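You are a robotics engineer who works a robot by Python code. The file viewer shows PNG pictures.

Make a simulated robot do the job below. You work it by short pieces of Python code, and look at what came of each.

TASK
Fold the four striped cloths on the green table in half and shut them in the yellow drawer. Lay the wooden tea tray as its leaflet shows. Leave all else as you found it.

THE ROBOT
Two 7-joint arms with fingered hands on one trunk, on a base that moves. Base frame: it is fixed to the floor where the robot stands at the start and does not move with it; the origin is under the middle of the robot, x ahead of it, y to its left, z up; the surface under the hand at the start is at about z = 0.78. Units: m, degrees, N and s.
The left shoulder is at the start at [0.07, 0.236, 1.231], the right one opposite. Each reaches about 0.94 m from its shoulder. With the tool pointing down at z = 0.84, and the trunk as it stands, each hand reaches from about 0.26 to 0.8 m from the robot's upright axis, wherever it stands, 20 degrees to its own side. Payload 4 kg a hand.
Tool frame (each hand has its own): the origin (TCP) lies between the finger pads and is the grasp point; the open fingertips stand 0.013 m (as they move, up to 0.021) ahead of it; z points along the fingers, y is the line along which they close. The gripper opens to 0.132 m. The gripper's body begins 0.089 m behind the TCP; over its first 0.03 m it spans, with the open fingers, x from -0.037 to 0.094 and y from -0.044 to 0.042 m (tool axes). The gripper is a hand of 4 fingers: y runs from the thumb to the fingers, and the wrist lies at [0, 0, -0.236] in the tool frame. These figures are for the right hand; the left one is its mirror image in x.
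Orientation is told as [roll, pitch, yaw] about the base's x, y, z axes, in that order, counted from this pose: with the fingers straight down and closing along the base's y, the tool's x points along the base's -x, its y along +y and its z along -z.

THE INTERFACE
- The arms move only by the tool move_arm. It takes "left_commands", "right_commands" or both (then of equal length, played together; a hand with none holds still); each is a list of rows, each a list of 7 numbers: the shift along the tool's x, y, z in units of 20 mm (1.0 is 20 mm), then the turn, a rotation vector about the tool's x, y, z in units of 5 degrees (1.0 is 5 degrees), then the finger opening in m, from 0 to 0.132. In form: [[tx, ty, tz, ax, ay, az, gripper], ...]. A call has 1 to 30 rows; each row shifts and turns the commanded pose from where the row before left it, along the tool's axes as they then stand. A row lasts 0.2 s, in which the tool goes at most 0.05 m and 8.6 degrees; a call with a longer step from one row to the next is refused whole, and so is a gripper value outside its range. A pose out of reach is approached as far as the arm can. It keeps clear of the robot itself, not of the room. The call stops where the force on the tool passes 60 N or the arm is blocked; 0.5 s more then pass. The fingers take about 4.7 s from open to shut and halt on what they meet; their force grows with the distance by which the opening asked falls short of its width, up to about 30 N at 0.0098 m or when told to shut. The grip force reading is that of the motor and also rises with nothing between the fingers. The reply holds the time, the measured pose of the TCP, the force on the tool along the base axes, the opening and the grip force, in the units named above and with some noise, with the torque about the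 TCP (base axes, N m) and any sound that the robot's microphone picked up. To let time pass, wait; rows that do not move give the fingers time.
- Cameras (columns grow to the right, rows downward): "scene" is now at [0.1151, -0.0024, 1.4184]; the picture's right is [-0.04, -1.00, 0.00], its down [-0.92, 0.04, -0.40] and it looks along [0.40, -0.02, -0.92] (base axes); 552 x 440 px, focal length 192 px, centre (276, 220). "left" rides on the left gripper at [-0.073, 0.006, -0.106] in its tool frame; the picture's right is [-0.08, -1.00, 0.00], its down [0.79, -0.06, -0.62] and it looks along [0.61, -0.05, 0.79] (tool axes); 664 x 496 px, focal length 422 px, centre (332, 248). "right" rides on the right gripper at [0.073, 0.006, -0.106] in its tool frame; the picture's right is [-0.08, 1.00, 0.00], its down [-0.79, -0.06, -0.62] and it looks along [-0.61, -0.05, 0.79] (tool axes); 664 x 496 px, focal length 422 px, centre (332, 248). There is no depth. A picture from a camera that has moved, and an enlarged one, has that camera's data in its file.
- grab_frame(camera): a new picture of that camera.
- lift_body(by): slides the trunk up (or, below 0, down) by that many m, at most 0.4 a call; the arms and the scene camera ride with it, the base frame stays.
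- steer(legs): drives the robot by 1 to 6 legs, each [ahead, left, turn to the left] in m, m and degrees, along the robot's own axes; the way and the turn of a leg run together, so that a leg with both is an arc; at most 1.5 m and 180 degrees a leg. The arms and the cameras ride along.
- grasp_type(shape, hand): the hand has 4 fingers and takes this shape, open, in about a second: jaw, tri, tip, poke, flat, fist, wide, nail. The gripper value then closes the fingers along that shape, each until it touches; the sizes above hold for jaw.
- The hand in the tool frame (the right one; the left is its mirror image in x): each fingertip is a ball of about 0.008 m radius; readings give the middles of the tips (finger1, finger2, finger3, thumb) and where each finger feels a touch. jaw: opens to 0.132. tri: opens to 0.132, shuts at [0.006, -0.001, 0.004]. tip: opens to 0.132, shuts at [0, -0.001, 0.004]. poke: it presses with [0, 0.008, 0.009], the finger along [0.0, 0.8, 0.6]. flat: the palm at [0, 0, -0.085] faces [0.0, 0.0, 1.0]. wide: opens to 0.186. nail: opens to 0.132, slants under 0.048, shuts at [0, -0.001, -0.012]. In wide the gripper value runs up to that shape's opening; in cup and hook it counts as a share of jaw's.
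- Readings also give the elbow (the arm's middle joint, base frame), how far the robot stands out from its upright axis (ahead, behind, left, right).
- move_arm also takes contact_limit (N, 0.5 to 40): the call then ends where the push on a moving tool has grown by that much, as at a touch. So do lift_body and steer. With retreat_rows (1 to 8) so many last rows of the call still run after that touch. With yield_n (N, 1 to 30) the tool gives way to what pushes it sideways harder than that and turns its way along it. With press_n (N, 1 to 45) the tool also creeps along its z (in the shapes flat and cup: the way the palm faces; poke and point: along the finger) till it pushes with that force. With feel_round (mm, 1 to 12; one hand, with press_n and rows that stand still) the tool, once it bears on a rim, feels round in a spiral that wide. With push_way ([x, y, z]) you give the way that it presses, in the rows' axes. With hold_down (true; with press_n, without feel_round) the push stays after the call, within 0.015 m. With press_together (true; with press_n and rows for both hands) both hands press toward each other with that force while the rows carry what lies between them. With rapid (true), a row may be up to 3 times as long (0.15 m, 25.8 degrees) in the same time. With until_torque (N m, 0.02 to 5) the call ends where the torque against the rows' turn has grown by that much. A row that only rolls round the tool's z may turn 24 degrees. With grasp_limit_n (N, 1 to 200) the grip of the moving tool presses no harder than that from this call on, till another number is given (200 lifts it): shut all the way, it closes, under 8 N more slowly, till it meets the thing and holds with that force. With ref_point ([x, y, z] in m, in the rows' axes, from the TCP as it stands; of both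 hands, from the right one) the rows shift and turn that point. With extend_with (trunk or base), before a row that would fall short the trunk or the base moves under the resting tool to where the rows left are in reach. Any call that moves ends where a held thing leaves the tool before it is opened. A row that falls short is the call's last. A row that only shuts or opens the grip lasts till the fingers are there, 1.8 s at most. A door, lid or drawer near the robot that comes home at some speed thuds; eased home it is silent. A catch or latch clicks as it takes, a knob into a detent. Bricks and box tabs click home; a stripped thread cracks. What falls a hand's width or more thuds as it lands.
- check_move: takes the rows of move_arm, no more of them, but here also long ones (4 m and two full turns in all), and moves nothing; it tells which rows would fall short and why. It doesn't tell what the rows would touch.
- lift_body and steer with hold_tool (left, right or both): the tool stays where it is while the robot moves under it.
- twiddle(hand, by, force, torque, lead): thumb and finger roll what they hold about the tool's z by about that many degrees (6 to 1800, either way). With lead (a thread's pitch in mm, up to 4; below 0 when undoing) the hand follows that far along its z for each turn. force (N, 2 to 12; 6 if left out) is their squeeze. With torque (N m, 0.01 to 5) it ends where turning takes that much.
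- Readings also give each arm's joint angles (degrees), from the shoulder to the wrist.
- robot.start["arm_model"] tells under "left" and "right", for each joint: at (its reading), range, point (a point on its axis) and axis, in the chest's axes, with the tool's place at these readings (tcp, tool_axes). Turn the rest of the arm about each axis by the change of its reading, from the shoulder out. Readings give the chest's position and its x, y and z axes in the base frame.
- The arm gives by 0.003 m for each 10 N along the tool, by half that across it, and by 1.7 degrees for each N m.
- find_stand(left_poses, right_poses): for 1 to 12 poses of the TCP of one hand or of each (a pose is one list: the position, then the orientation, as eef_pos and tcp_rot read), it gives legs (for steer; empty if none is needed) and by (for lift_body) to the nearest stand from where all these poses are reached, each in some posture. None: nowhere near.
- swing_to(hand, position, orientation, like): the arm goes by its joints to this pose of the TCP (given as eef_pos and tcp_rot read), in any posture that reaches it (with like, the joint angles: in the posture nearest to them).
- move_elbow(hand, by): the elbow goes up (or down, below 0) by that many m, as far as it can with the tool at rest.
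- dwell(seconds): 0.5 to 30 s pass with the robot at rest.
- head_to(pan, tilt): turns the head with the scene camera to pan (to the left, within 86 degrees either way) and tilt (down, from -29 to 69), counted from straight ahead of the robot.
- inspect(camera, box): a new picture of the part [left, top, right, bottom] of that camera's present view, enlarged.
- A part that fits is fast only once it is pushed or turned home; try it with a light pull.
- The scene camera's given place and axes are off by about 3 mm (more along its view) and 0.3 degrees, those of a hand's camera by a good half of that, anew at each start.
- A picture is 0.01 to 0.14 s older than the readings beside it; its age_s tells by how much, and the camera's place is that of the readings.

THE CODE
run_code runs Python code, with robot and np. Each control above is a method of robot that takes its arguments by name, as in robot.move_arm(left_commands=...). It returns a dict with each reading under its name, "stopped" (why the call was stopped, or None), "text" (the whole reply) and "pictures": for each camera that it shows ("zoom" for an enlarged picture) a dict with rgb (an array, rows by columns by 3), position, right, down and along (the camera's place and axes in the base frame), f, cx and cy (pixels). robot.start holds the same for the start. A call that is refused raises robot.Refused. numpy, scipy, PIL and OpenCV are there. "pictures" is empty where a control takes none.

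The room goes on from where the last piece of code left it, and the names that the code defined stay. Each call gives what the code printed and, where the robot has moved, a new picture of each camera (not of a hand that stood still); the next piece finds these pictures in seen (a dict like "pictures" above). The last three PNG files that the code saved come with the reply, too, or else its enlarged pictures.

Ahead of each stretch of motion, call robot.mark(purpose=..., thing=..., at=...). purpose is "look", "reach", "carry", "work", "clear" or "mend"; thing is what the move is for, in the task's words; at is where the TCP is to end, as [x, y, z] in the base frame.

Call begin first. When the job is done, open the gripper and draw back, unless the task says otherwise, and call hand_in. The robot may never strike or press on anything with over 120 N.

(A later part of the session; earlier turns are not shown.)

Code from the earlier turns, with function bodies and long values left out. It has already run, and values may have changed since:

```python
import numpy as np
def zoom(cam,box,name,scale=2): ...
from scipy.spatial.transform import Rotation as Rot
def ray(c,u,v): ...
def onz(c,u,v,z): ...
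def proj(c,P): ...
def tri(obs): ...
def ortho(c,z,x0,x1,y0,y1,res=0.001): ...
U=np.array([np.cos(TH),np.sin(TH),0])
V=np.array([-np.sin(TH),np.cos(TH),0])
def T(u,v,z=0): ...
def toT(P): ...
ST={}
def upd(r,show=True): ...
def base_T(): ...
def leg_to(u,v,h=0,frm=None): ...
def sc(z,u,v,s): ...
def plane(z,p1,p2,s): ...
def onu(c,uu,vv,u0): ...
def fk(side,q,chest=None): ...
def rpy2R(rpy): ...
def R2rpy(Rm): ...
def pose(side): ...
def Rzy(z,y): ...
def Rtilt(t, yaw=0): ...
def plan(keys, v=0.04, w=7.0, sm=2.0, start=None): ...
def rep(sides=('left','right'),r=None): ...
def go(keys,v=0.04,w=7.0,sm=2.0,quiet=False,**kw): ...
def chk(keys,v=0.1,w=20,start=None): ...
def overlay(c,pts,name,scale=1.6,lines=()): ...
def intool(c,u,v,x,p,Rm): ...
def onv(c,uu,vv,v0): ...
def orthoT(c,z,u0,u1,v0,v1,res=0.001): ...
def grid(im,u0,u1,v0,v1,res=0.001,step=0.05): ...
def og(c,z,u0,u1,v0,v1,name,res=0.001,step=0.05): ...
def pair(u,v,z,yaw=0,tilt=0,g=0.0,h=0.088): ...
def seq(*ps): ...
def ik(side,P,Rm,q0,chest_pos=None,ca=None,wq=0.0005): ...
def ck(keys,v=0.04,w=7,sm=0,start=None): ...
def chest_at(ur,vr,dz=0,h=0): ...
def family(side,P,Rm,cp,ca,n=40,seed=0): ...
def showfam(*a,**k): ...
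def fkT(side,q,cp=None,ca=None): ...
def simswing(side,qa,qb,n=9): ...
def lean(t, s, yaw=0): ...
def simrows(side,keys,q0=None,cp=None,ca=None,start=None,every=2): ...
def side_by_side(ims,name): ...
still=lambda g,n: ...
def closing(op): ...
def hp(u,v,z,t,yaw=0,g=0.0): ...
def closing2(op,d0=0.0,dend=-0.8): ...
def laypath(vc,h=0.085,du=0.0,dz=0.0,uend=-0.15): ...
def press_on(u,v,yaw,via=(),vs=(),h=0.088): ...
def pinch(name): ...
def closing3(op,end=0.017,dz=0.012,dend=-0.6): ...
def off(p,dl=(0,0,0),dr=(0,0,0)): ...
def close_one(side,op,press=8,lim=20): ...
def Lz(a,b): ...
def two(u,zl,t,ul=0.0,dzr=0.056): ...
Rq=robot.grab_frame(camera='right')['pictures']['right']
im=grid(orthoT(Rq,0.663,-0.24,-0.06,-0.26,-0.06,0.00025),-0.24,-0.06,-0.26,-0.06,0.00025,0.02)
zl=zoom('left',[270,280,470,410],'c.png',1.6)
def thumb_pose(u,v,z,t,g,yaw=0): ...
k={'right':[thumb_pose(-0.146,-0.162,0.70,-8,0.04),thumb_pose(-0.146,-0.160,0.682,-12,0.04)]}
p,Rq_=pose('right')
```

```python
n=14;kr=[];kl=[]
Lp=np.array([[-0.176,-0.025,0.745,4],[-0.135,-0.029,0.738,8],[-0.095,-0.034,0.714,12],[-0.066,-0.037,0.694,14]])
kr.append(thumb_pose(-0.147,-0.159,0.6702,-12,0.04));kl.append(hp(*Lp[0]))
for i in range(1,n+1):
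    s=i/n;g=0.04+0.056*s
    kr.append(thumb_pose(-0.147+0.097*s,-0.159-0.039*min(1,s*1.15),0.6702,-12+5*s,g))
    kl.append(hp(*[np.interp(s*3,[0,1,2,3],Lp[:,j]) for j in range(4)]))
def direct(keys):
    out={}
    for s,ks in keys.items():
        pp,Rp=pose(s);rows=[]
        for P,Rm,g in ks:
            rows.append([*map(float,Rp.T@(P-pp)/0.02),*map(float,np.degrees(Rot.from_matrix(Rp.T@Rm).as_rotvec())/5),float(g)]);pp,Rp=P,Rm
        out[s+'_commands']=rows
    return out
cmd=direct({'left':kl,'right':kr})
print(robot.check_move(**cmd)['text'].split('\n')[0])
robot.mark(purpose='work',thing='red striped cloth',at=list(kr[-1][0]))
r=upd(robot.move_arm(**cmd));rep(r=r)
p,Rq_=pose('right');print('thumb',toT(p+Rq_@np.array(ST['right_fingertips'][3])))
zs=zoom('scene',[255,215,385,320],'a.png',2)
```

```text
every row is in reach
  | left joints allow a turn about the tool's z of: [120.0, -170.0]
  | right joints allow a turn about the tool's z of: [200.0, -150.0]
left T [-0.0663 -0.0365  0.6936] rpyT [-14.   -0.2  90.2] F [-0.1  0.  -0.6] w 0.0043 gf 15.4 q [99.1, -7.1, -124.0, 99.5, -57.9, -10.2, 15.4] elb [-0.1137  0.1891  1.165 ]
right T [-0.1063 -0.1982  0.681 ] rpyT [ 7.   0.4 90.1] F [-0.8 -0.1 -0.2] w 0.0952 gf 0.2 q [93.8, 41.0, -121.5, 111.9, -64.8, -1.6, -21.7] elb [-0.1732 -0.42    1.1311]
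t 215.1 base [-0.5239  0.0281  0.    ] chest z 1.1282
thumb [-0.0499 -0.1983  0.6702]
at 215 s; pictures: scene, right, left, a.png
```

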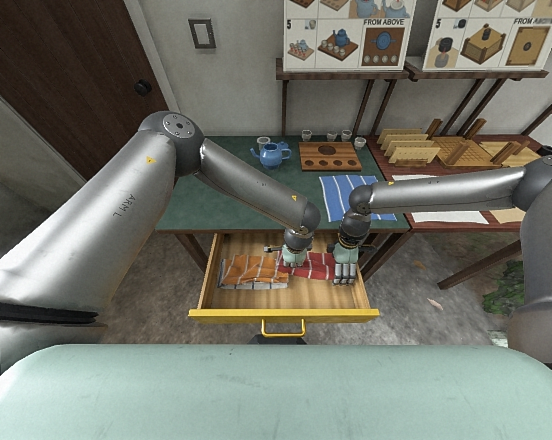

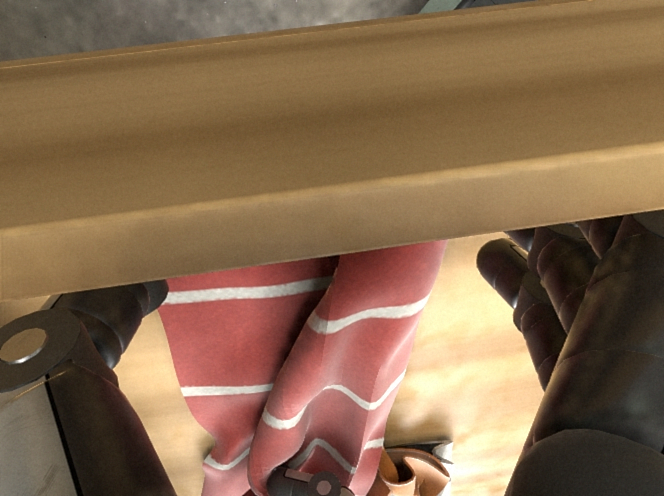

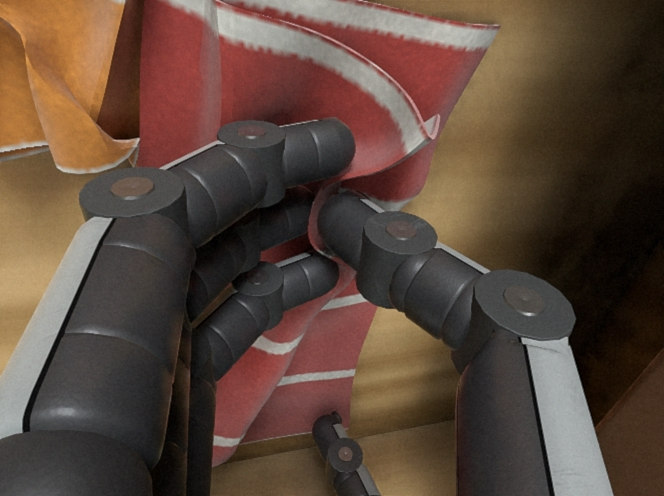

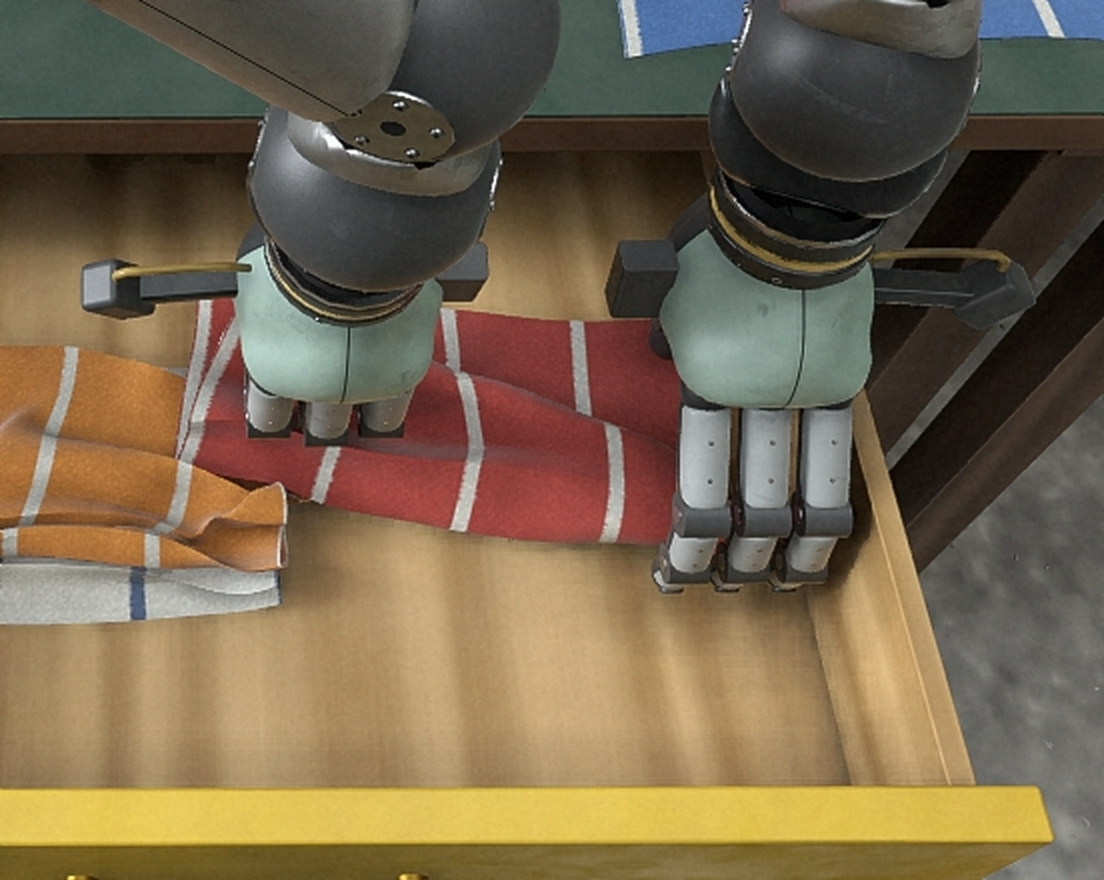

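```python
robot.mark(purpose='mend',thing='red striped cloth',at=list(T(-0.115,-0.19,0.79)))
r=go({'right':[hp(-0.11,-0.197,0.72,-4,0,0.06),hp(-0.115,-0.20,0.79,0,0,0.05)]},v=0.025,sm=1.5)
zs=zoom('scene',[265,235,365,305],'b.png',2)
zl=zoom('left',[160,250,460,490],'c.png',1.6)
og(zs,0.662,-0.22,0.02,-0.26,0.06,'a.png',0.0003,0.02)
```

```text
| right joints allow a turn about the tool's z of: [180.0, -160.0]
right T [-0.1156 -0.2004  0.7903] rpyT [ 0.1 -0.3 90.2] F [-0.5  0.  -0.1] w 0.0515 gf 3.2 q [107.1, 48.7, -116.3, 128.5, -72.4, 0.6, -12.9] elb [-0.2108 -0.4544  1.1902]
t 216.7 base [-0.5239  0.0281  0.    ] chest z 1.1293
at 217 s; pictures: scene, right, b.png, c.png, a.png
```

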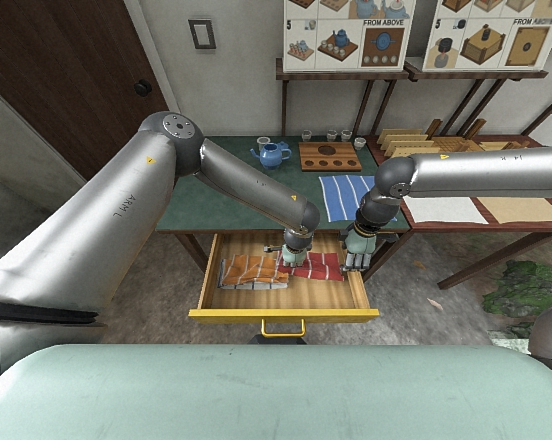

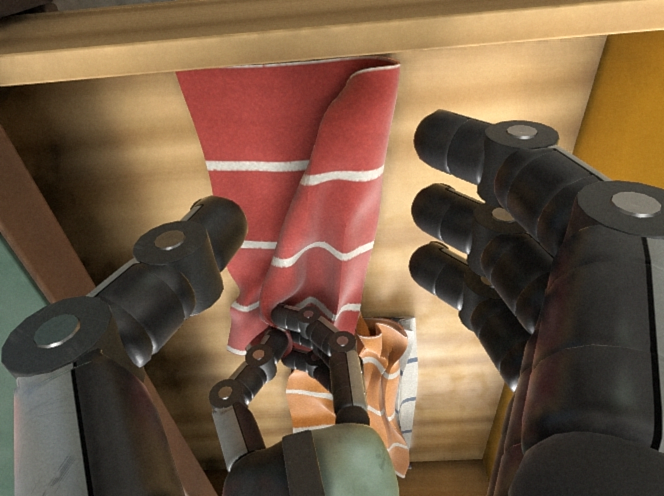

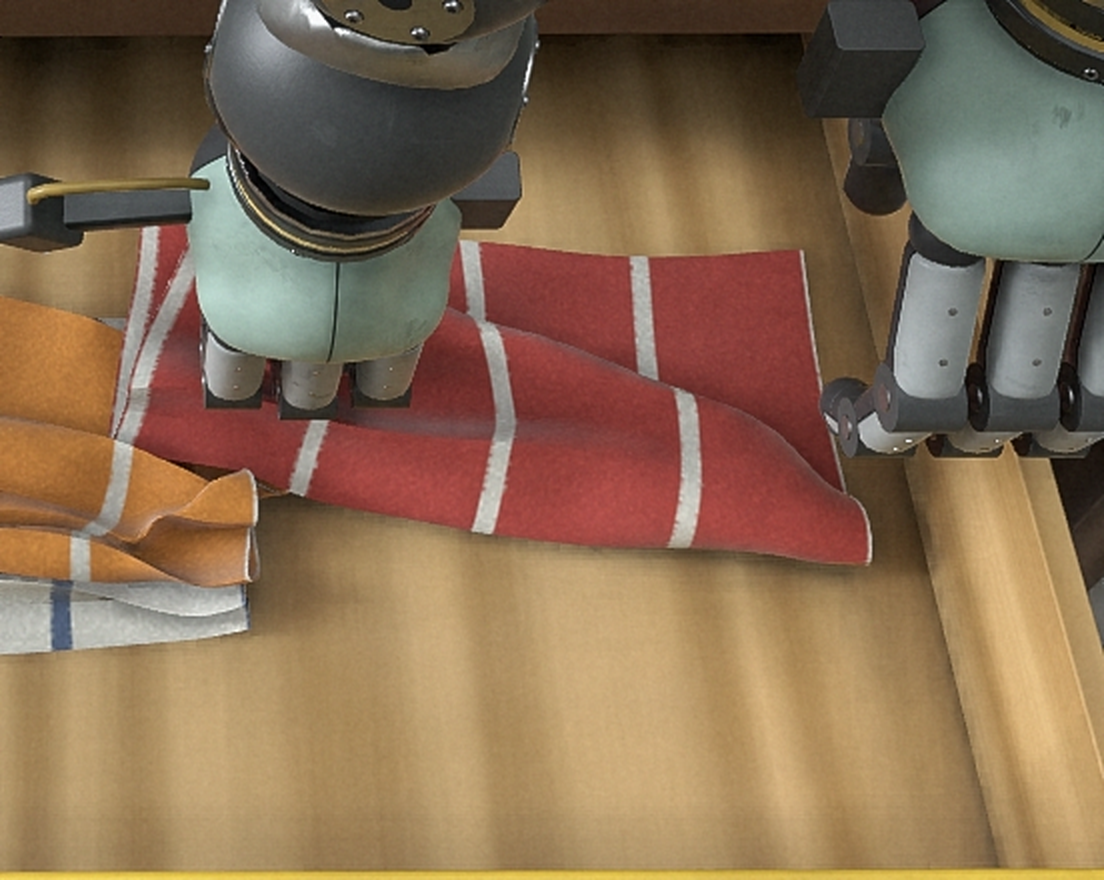

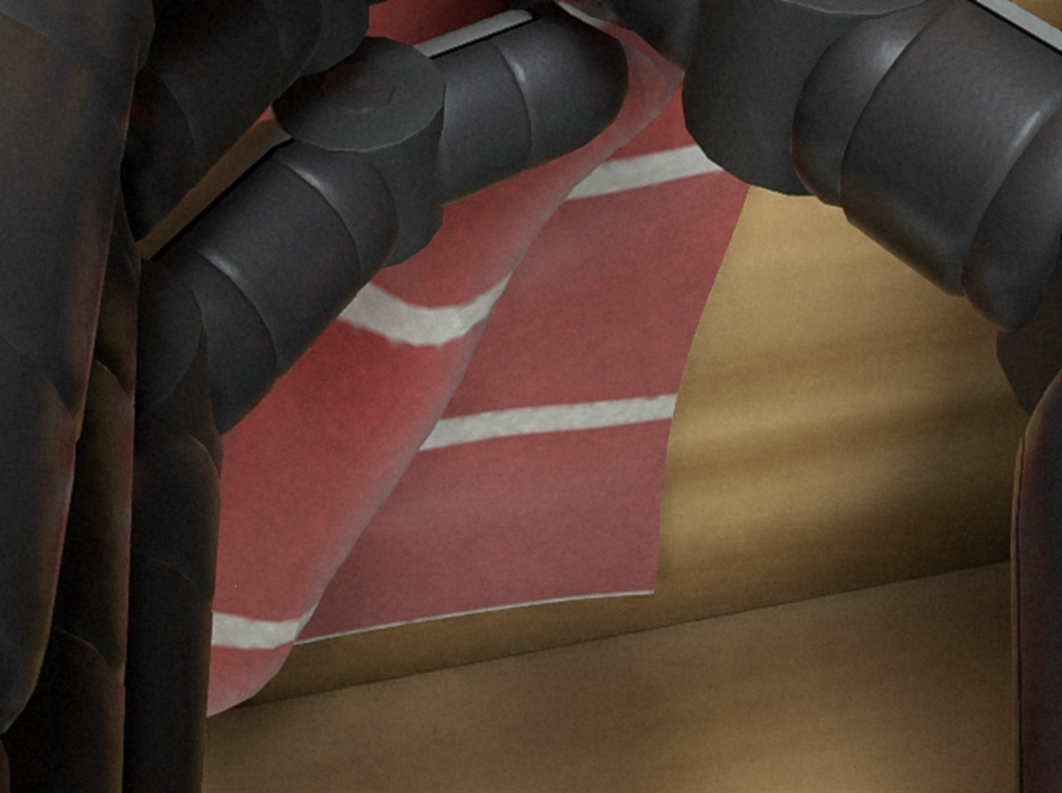

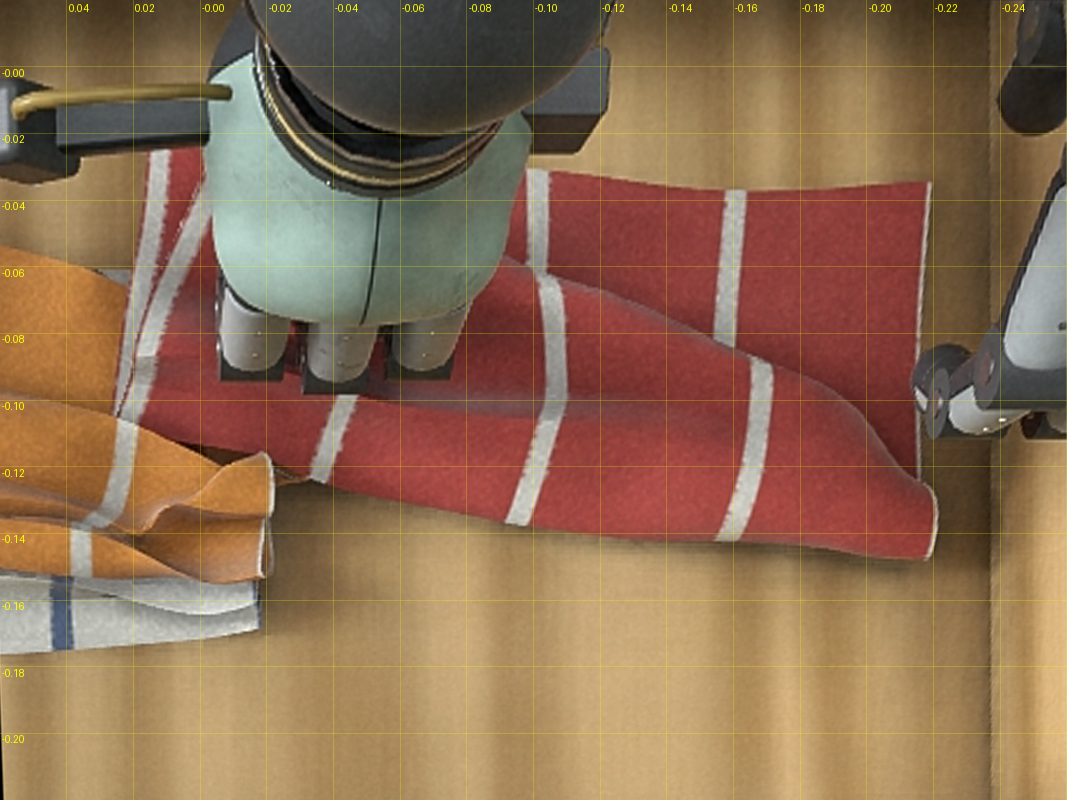

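```python
zl=zoom('left',[100,0,520,260],'c.png',1.6)
zr=zoom('right',[190,220,430,400],'b.png',1.6)
zr2=zoom('right',[270,40,430,200],'a.png',1.6)
```

```text
at 217 s; pictures: c.png, b.png, a.png
```

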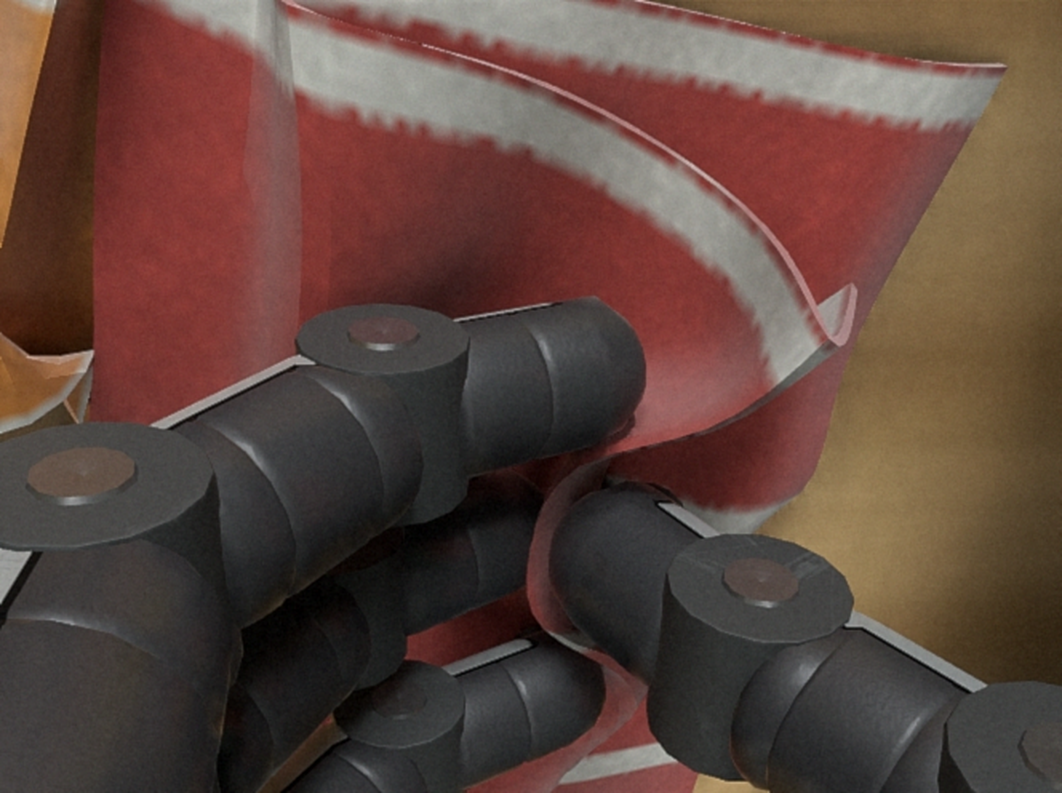

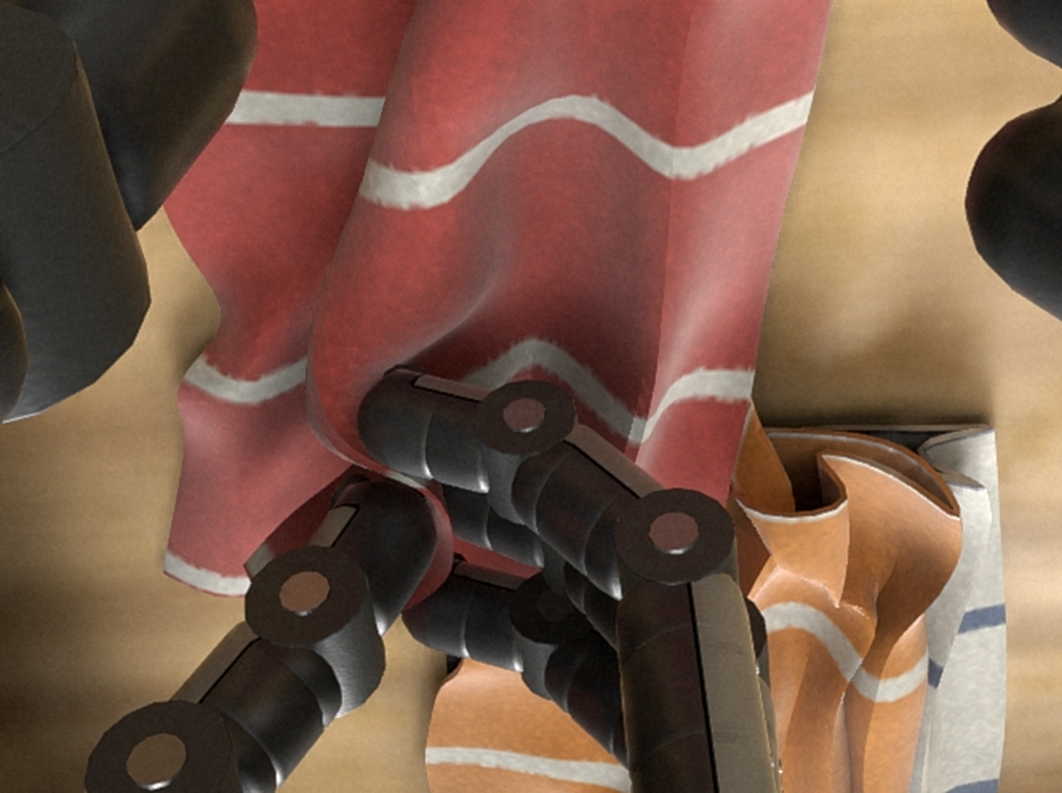

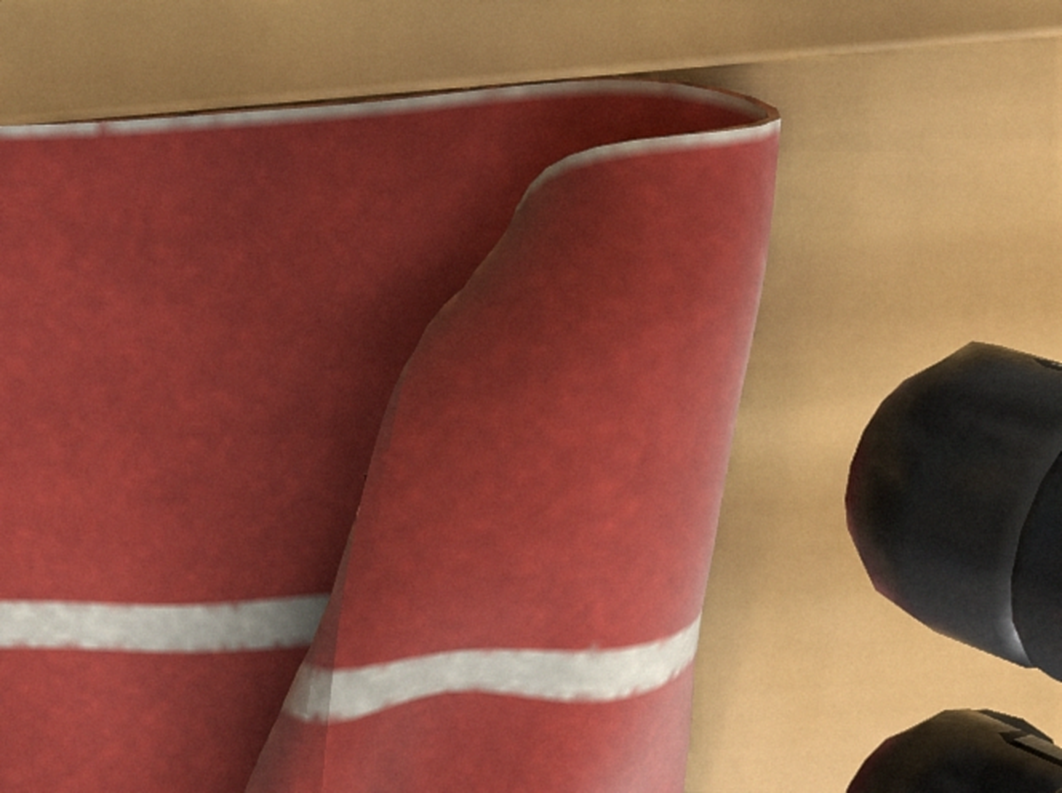

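```python
r=go({'left':[hp(-0.085,-0.035,0.725,12),hp(-0.135,-0.03,0.752,8),hp(-0.178,-0.027,0.748,4)]},v=0.014,sm=1.5)
zs=zoom('scene',[265,235,365,305],'b.png',2)
zr=zoom('right',[140,20,480,340],'c.png',1.6)
```

```text
| left joints allow a turn about the tool's z of: [210.0, -150.0]
left T [-0.1786 -0.0261  0.7471] rpyT [-4.1  0.2 89.8] F [-0.1 -0.2 -1. ] w 0.0043 gf 14.9 q [102.7, -3.5, -114.1, 116.8, -63.9, -3.4, 27.6] elb [-0.1141  0.2094  1.1931]
t 219.4 base [-0.5239  0.0281  0.    ] chest z 1.1293
at 220 s; pictures: scene, left, b.png, c.png
```

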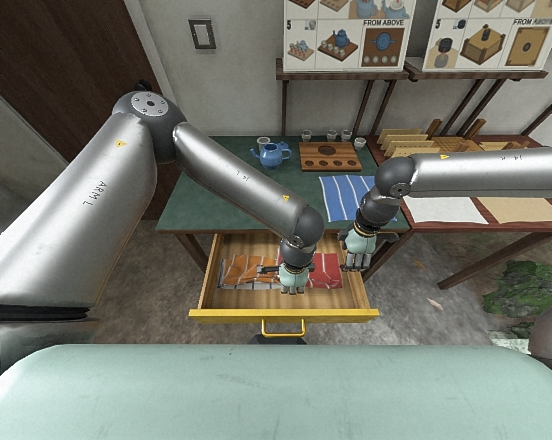

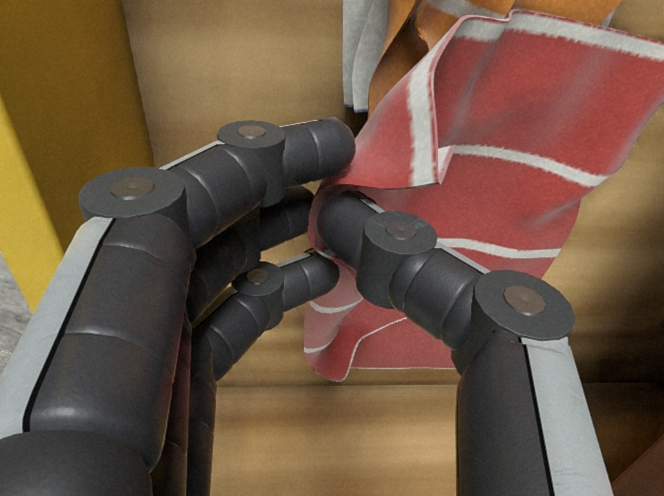

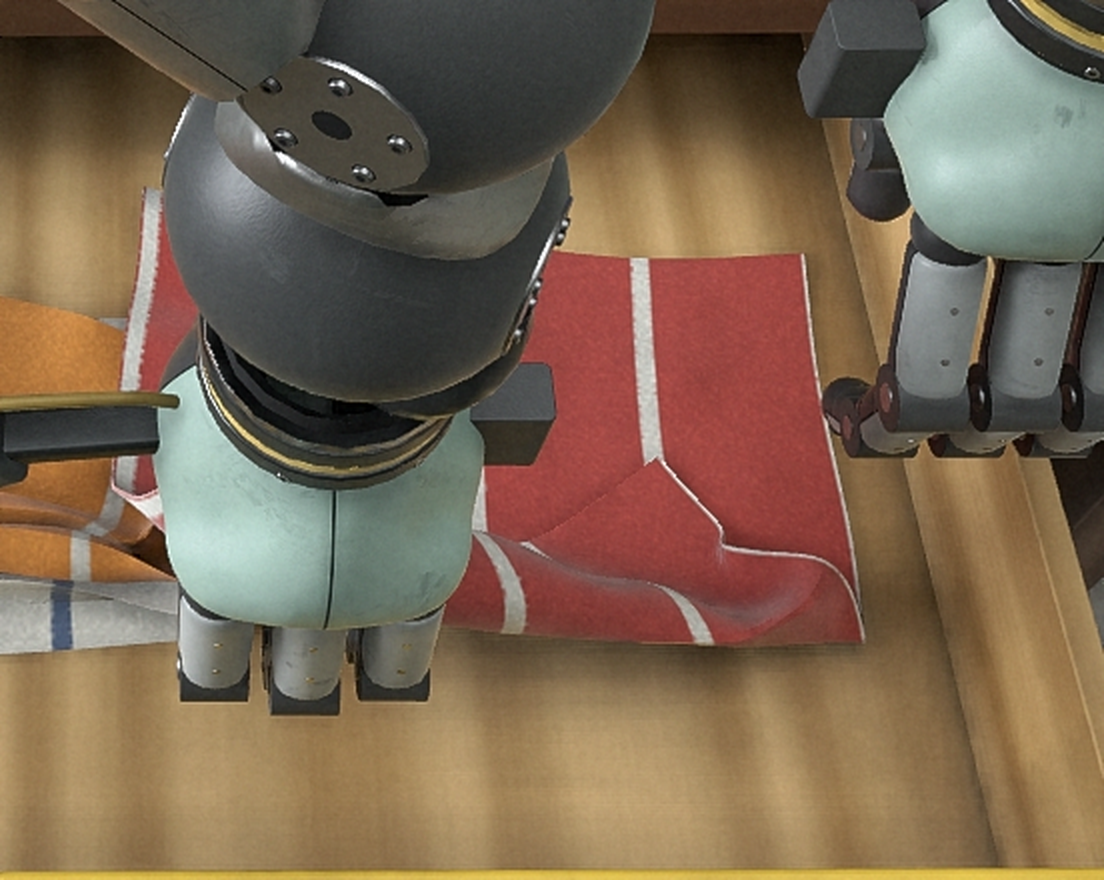

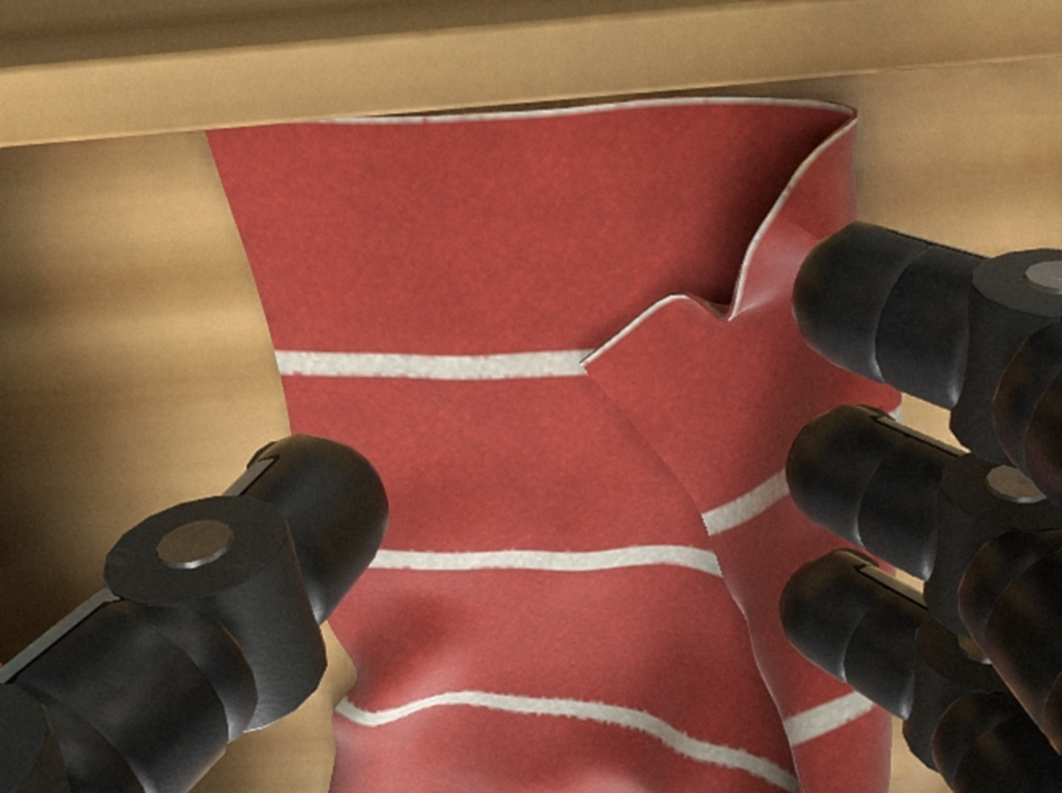

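```python
X,e=tri([sc(zr,582,363,1.6),sc(zs,657,458,2)]);print('A',toT(X),e,toT(onz(zr,582/1.6,363/1.6,0.663)))
print('edge pts',toT(onz(zr,675/1.6,295/1.6,0.665)),toT(onz(zr,705/1.6,515/1.6,0.665)))
A=toT(onz(zr,582/1.6,363/1.6,0.663))
tp=(A[0]-0.018,A[1]+0.001)
k={'right':[thumb_pose(tp[0],tp[1]-0.01,0.72,-7,0.05),thumb_pose(tp[0],tp[1],0.677,-10,0.05)]}
ck(k)
r=go(k,v=[0.025,0.015],w=4,sm=1.5)
r=upd(robot.move_arm(right_commands=still(0.05,8),press_n=5));rep(['right'],r)
def thumbT(side='right'):
    p,Rq_=pose(side);return toT(p+Rq_@np.array(ST[side+'_fingertips'][3]))
print('thumb',thumbT())
```

```text
A [-0.1118 -0.1548  0.6634] [0.0006259408100990403, 0.000625940810099027] [-0.1112 -0.1543  0.663 ]
edge pts [-0.1343 -0.1712  0.665 ] [-0.1412 -0.1073  0.665 ]
4 ['every row is in reach']
  | right joints allow a turn about the tool's z of: [180.0, -170.0]
right T [-0.1622 -0.1533  0.6871] rpyT [10.   0.2 89.8] F [-0.3 -0.4  0.3] w 0.0508 gf 0.0 q [92.0, 36.8, -119.8, 119.3, -65.9, -2.5, -10.3] elb [-0.1583 -0.3981  1.126 ]
t 221.5 base [-0.5239  0.0281  0.    ] chest z 1.1306
  | right joints allow a turn about the tool's z of: [180.0, -160.0]
right T [-0.1629 -0.1528  0.6788] rpyT [ 9.6  0.2 89.8] F [ 0.4 -1.3  5.9] w 0.0505 gf 0.1 q [90.9, 36.5, -120.1, 118.8, -65.3, -4.0, -10.5] elb [-0.1581 -0.397   1.1201]
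t 223.4 base [-0.5239  0.0281  0.    ] chest z 1.1307
thumb [-0.13   -0.1539  0.6698]
at 223 s; pictures: scene, right
```

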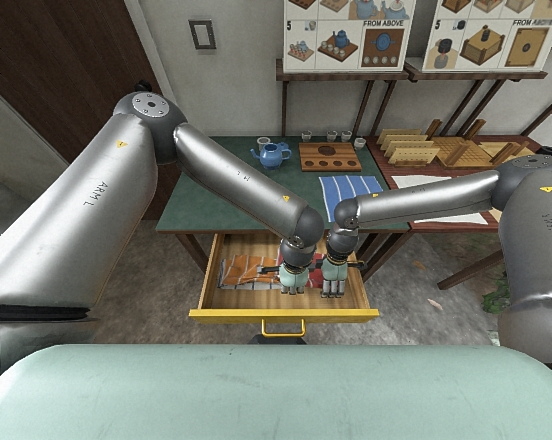

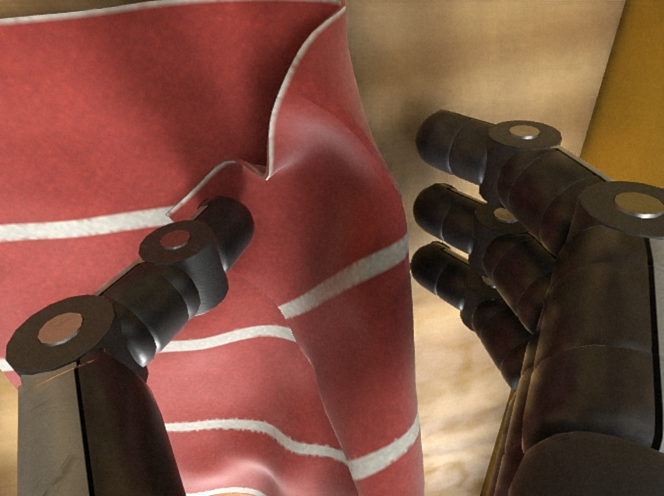

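```python
robot.mark(purpose='work',thing='red striped cloth',at=list(T(-0.09,-0.198,0.679)))
p,Rq_=pose('right')
r=go({'right':[(p+0.024*U-0.016*V,Rq_,0.05)]},v=0.005,sm=1,press_n=5)
print('thumb',thumbT())
zs=zoom('scene',[265,235,365,305],'b.png',2)
```

```text
| right joints allow a turn about the tool's z of: [190.0, -160.0]
right T [-0.1404 -0.1674  0.6785] rpyT [ 9.6 -0.1 90.1] F [-3.8  1.9  8.4] w 0.0493 gf 0.1 q [91.5, 38.0, -120.3, 115.0, -65.1, -1.8, -15.8] elb [-0.1635 -0.4051  1.1231]
t 225.3 base [-0.5239  0.0281  0.    ] chest z 1.1308
thumb [-0.1082 -0.1671  0.6702]
at 225 s; pictures: scene, right, b.png
```

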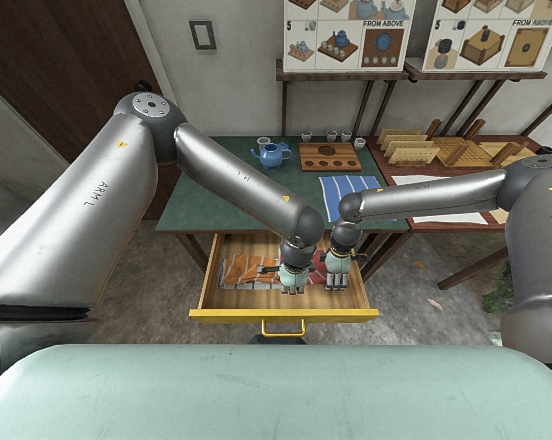

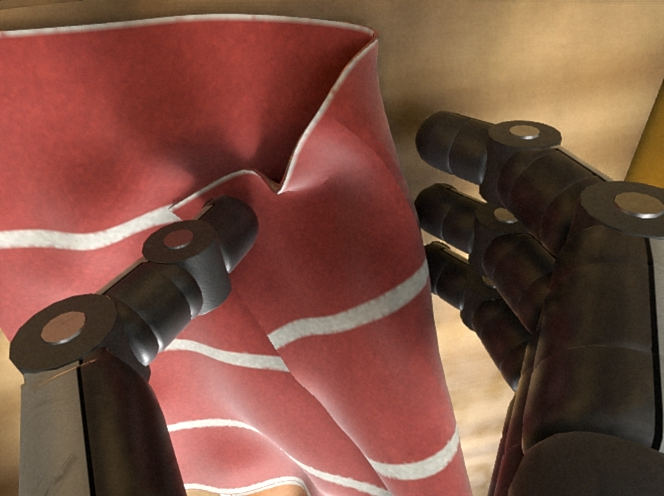

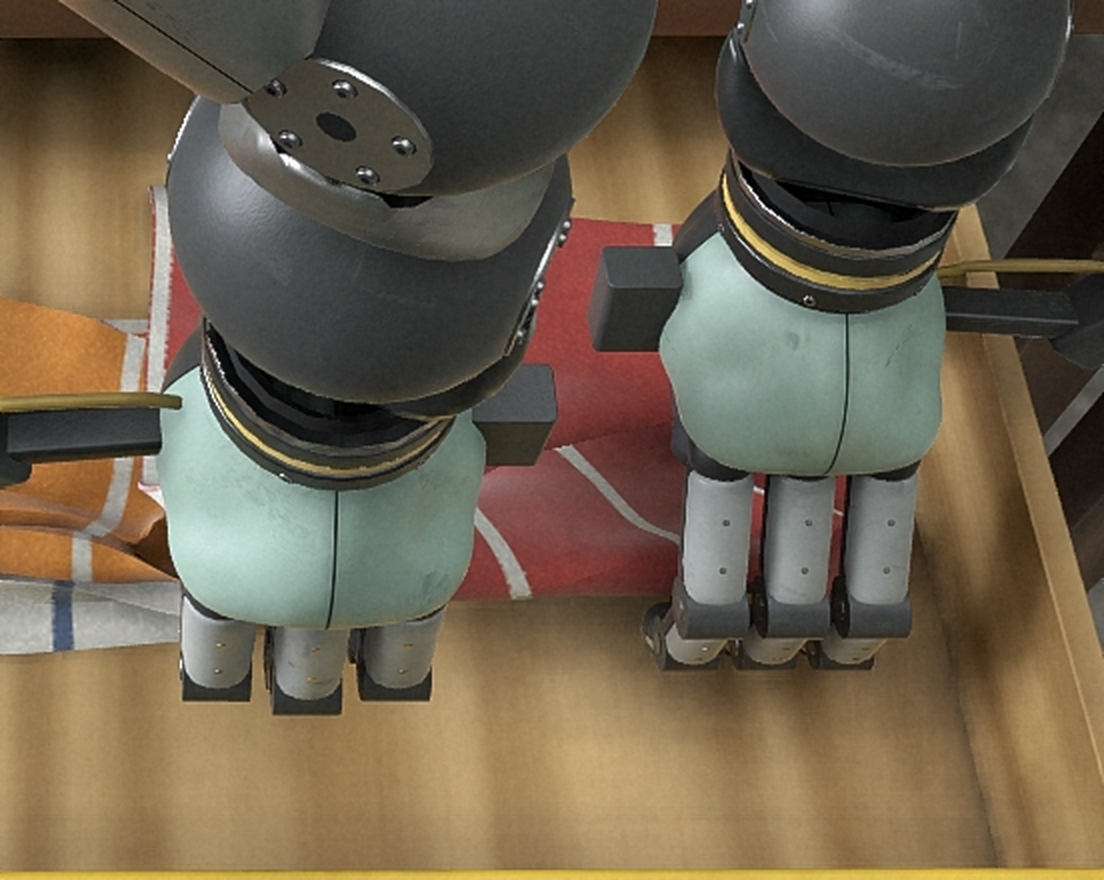

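```python
robot.mark(purpose='mend',thing='red striped cloth',at=list(T(-0.124,-0.168,0.675)))
Rq=seen['right']
A=toT(onz(Rq,168,208,0.663));print('A',A,'fold',toT(onz(Rq,375,38,0.665)),'kink',toT(onz(Rq,283,190,0.675)))
gP=0.032
tp=(A[0]-0.011,A[1]+0.001)
k={'right':[thumb_pose(-0.108,-0.167,0.70,-8,0.05),thumb_pose(tp[0],tp[1],0.706,-1,gP)]}
r=go(k,v=0.012,w=3,sm=1)
zr=zoom('right',[140,20,480,340],'c.png',1.6)
```

```text
A [-0.0902 -0.1722  0.663 ] fold [-0.1578 -0.2147  0.665 ] kink [-0.1272 -0.1791  0.675 ]
  | right joints allow a turn about the tool's z of: [180.0, -160.0]
right T [-0.1257 -0.1733  0.7084] rpyT [ 1.1 -0.1 89.8] F [-0.8  0.  -0.6] w 0.0335 gf 0.1 q [95.2, 41.8, -119.0, 122.6, -66.3, -9.3, -12.1] elb [-0.1763 -0.4229  1.141 ]
t 227.0 base [-0.5239  0.0281  0.    ] chest z 1.1307
at 227 s; pictures: scene, right, c.png
```

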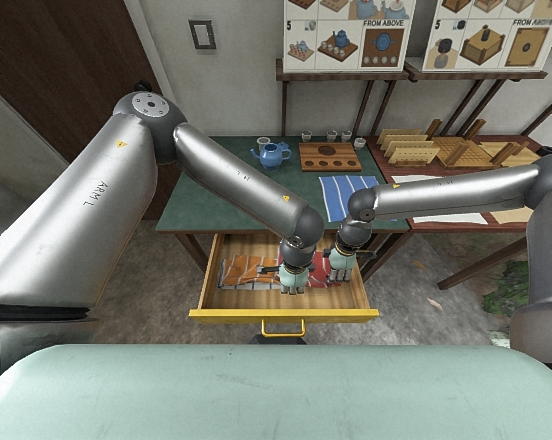

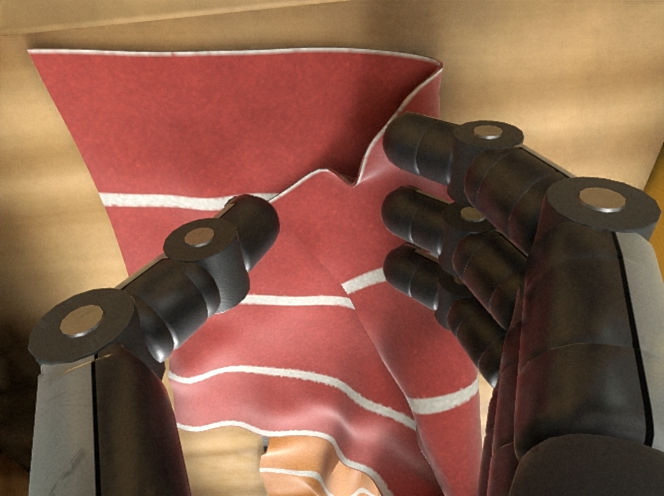

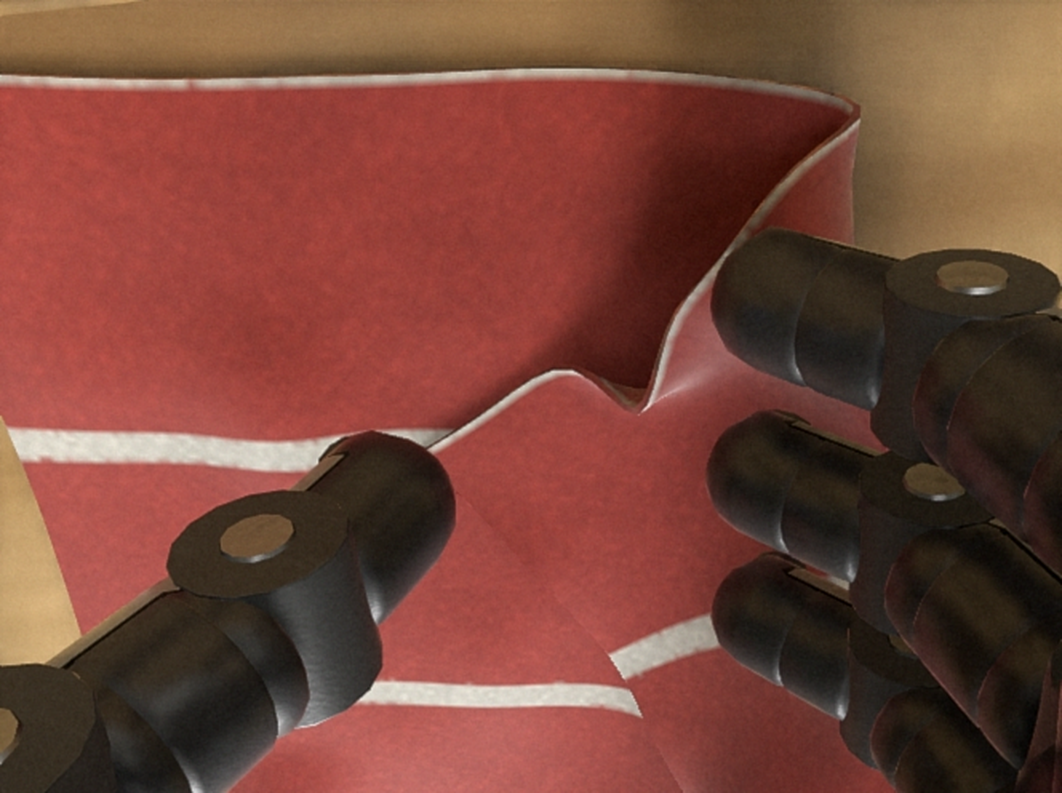

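```python
tp=(-0.102,-0.172)
r=go({'right':[thumb_pose(tp[0],tp[1],0.675,-3,gP)]},v=0.012,w=3,sm=1)
r=upd(robot.move_arm(right_commands=still(gP,6),press_n=4));rep(['right'],r);print('thumb',thumbT())
rows=[[0,-0.002/0.02,0,0,0,0,float(g)] for g in np.arange(gP-0.004,0.011,-0.004)]+[[0,-0.004/0.02,0,0,0,0,0.0]]+still(0.0,2)
r=upd(robot.move_arm(right_commands=rows,press_n=3,grasp_limit_n=15));rep(['right'],r);print('thumb',thumbT(),ST['right_fingertips'])
zl=zoom('left',[270,280,470,410],'c.png',1.6)
```

```text
| right joints allow a turn about the tool's z of: [190.0, -160.0]
right T [-0.1276 -0.1715  0.6795] rpyT [ 3.1  0.3 89.9] F [-0.7  0.  -0.1] w 0.0332 gf 0.1 q [91.5, 39.9, -119.9, 118.4, -64.6, -9.5, -14.3] elb [-0.1694 -0.4136  1.123 ]
t 228.2 base [-0.5239  0.0281  0.    ] chest z 1.1307
  | right_touch: [-, -, -, [-0.0024, -0.0289, 0.0143]]
  | right joints allow a turn about the tool's z of: [190.0, -160.0]
right T [-0.1278 -0.1718  0.6731] rpyT [ 2.9  0.2 89.8] F [-0.2 -0.7  2.2] w 0.0329 gf 0.0 q [90.7, 39.8, -120.1, 117.8, -64.0, -10.4, -14.8] elb [-0.1692 -0.4137  1.1181]
t 229.7 base [-0.5239  0.0281  0.    ] chest z 1.1308
thumb [-0.1022 -0.1723  0.6686]
STOPPED: stopped in row 8 (right hand): the held thing left the tool; the commanded pose is now the measured one
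  | right joints allow a turn about the tool's z of: [190.0, -160.0]
  | stopped in row 8 (right hand): the held thing left the tool; the commanded pose is now the measured one
right T [-0.1152 -0.1716  0.6725] rpyT [ 3.   0.1 89.9] F [-1.6 -0.1  5.9] w 0.0015 gf 0.1 q [90.6, 39.2, -119.7, 115.2, -63.9, -8.9, -16.6] elb [-0.1675 -0.4112  1.118 ]
t 231.6 base [-0.5239  0.0281  0.    ] chest z 1.1308
thumb [-0.1078 -0.172   0.6692] [[0.0235, 0.0073, 0.0049], [0.0002, 0.009, 0.0052], [-0.0229, 0.0072, 0.005], [0.0004, -0.0075, 0.0029]]
at 232 s; pictures: scene, right, c.png
```

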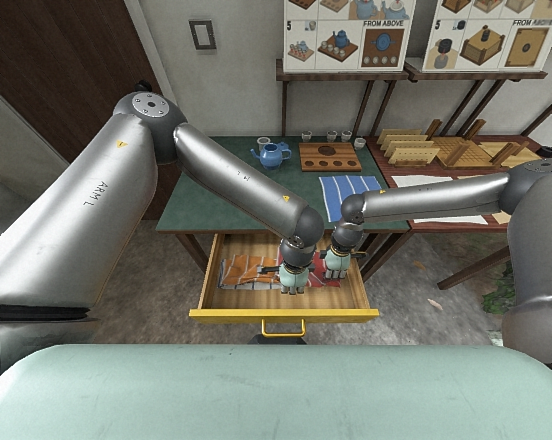

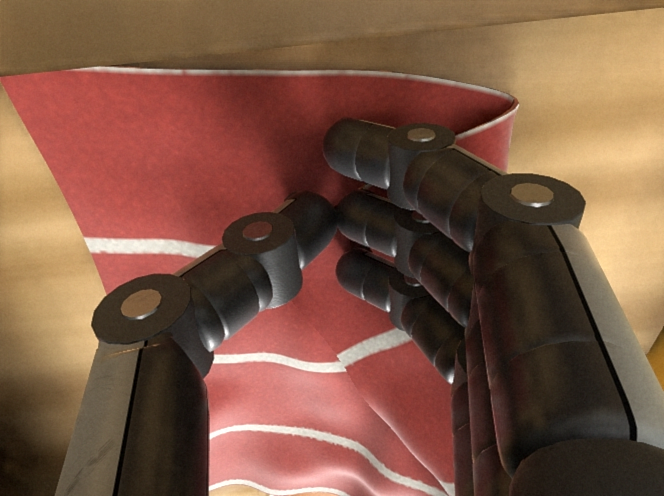

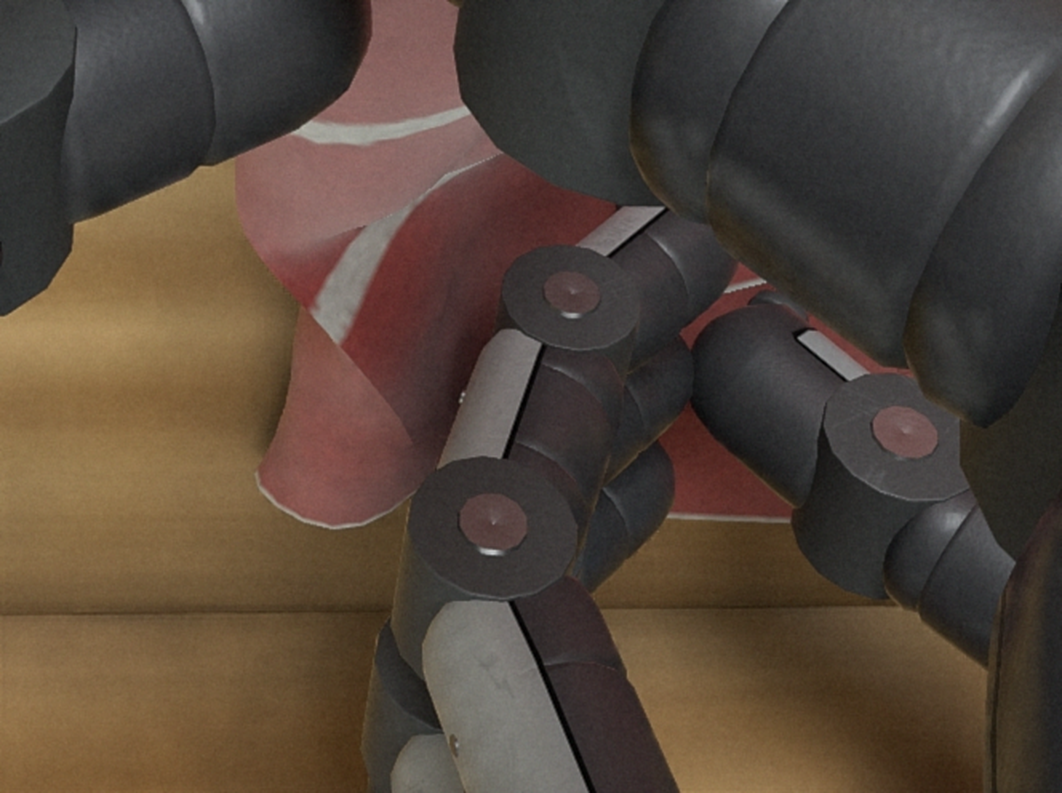

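```python
robot.mark(purpose='mend',thing='red striped cloth',at=list(T(0.02,0.04,1.09)))
k={'right':[hp(-0.117,-0.174,0.72,0,0,0.05),hp(-0.10,-0.24,0.84,0,0,0.05),(T(-0.02,-0.22,0.93),lean(10,20),0.05),(T(0.02,-0.17,0.97),lean(10,35),0.05)],
   'left':[hp(-0.178,-0.027,0.755,4),hp(-0.16,-0.03,0.86,8),hp(-0.08,0.0,1.02,18,-20),(T(0.02,0.04,1.10),Rtilt(20)@Rot.from_rotvec([0,0,np.radians(50)]).as_matrix(),0.0)]}
for s in k: simrows(s,k[s],every=4)
ck(k)
```

```text
[-0.1167 -0.1736  0.7123] [  95.   42. -118.  121.  -67.   -8.  -14.] 0.0
   [-0.0913 -0.2378  0.8498] [ 113.   56. -112.  125.  -78.    8.  -22.] 0.0
   [ 0.0014 -0.1933  0.9514] [ 115.   63. -104.  113.  -64.   22.  -31.] 0.0
   [ 0.02 -0.17  0.97] [ 113.   62. -102.  109.  -58.   26.  -29.] 0.0
   [-0.1726 -0.0279  0.7864] [ 107.   -2. -111.  118.  -66.    1.   28.] 0.0
   [-0.1227 -0.016   0.9345] [123.   7. -99. 120. -71.  13.  15.] 0.0
   [-0.0457  0.0137  1.0474] [ 134.   15. -100.  110.  -74.   22.  -22.] 0.0
   [0.02 0.04 1.1 ] [ 139.   11. -108.   95.  -75.   28.  -57.] 0.0
14 ['every row is in reach']
at 232 s; pictures: scene
```

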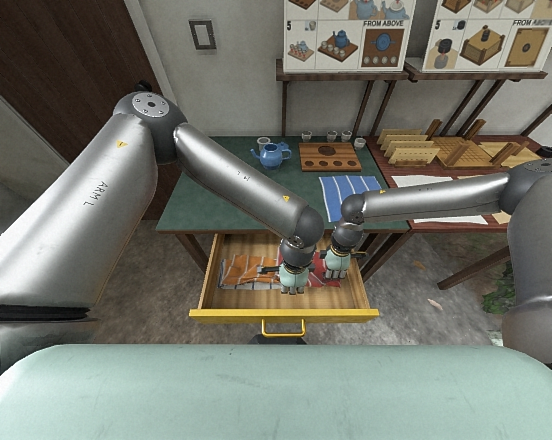

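```python
def roll(Rm,a): return Rm@Rot.from_rotvec([0,0,np.radians(a)]).as_matrix()
k['left']=[hp(-0.178,-0.027,0.755,4),hp(-0.16,-0.03,0.86,8),(T(-0.09,0.0,1.03),roll(Rtilt(15),30),0.0),(T(0.02,0.05,1.105),roll(Rtilt(20),80),0.0)]
ck(k)
r=go(k,v=[0.02,0.03,0.03,0.03],w=6,sm=2)
zs=zoom('scene',[200,90,360,240],'a.png',2)
```

```text
17 ['every row is in reach']
  | left joints allow a turn about the tool's z of: [100.0, -260.0]
  | right joints allow a turn about the tool's z of: [200.0, -150.0]
right T [ 0.0197 -0.17    0.9682] rpyT [-10.2 -35.   90.2] F [-0.8  0.2  0. ] w 0.0505 gf 0.1 q [117.9, 62.4, -109.1, 110.7, -54.8, 26.7, -28.0] elb [-0.2833 -0.5061  1.2101]
left T [0.0198 0.0499 1.1058] rpyT [ -3.5 -19.9  10.4] F [-0.3  0.2 -1.2] w 0.004 gf 15.1 q [147.9, 10.8, -117.6, 99.2, -64.6, 33.2, -83.3] elb [-0.2572  0.2965  1.4169]
t 236.9 base [-0.5239  0.0281  0.    ] chest z 1.1312
at 237 s; pictures: scene, right, left, a.png
```

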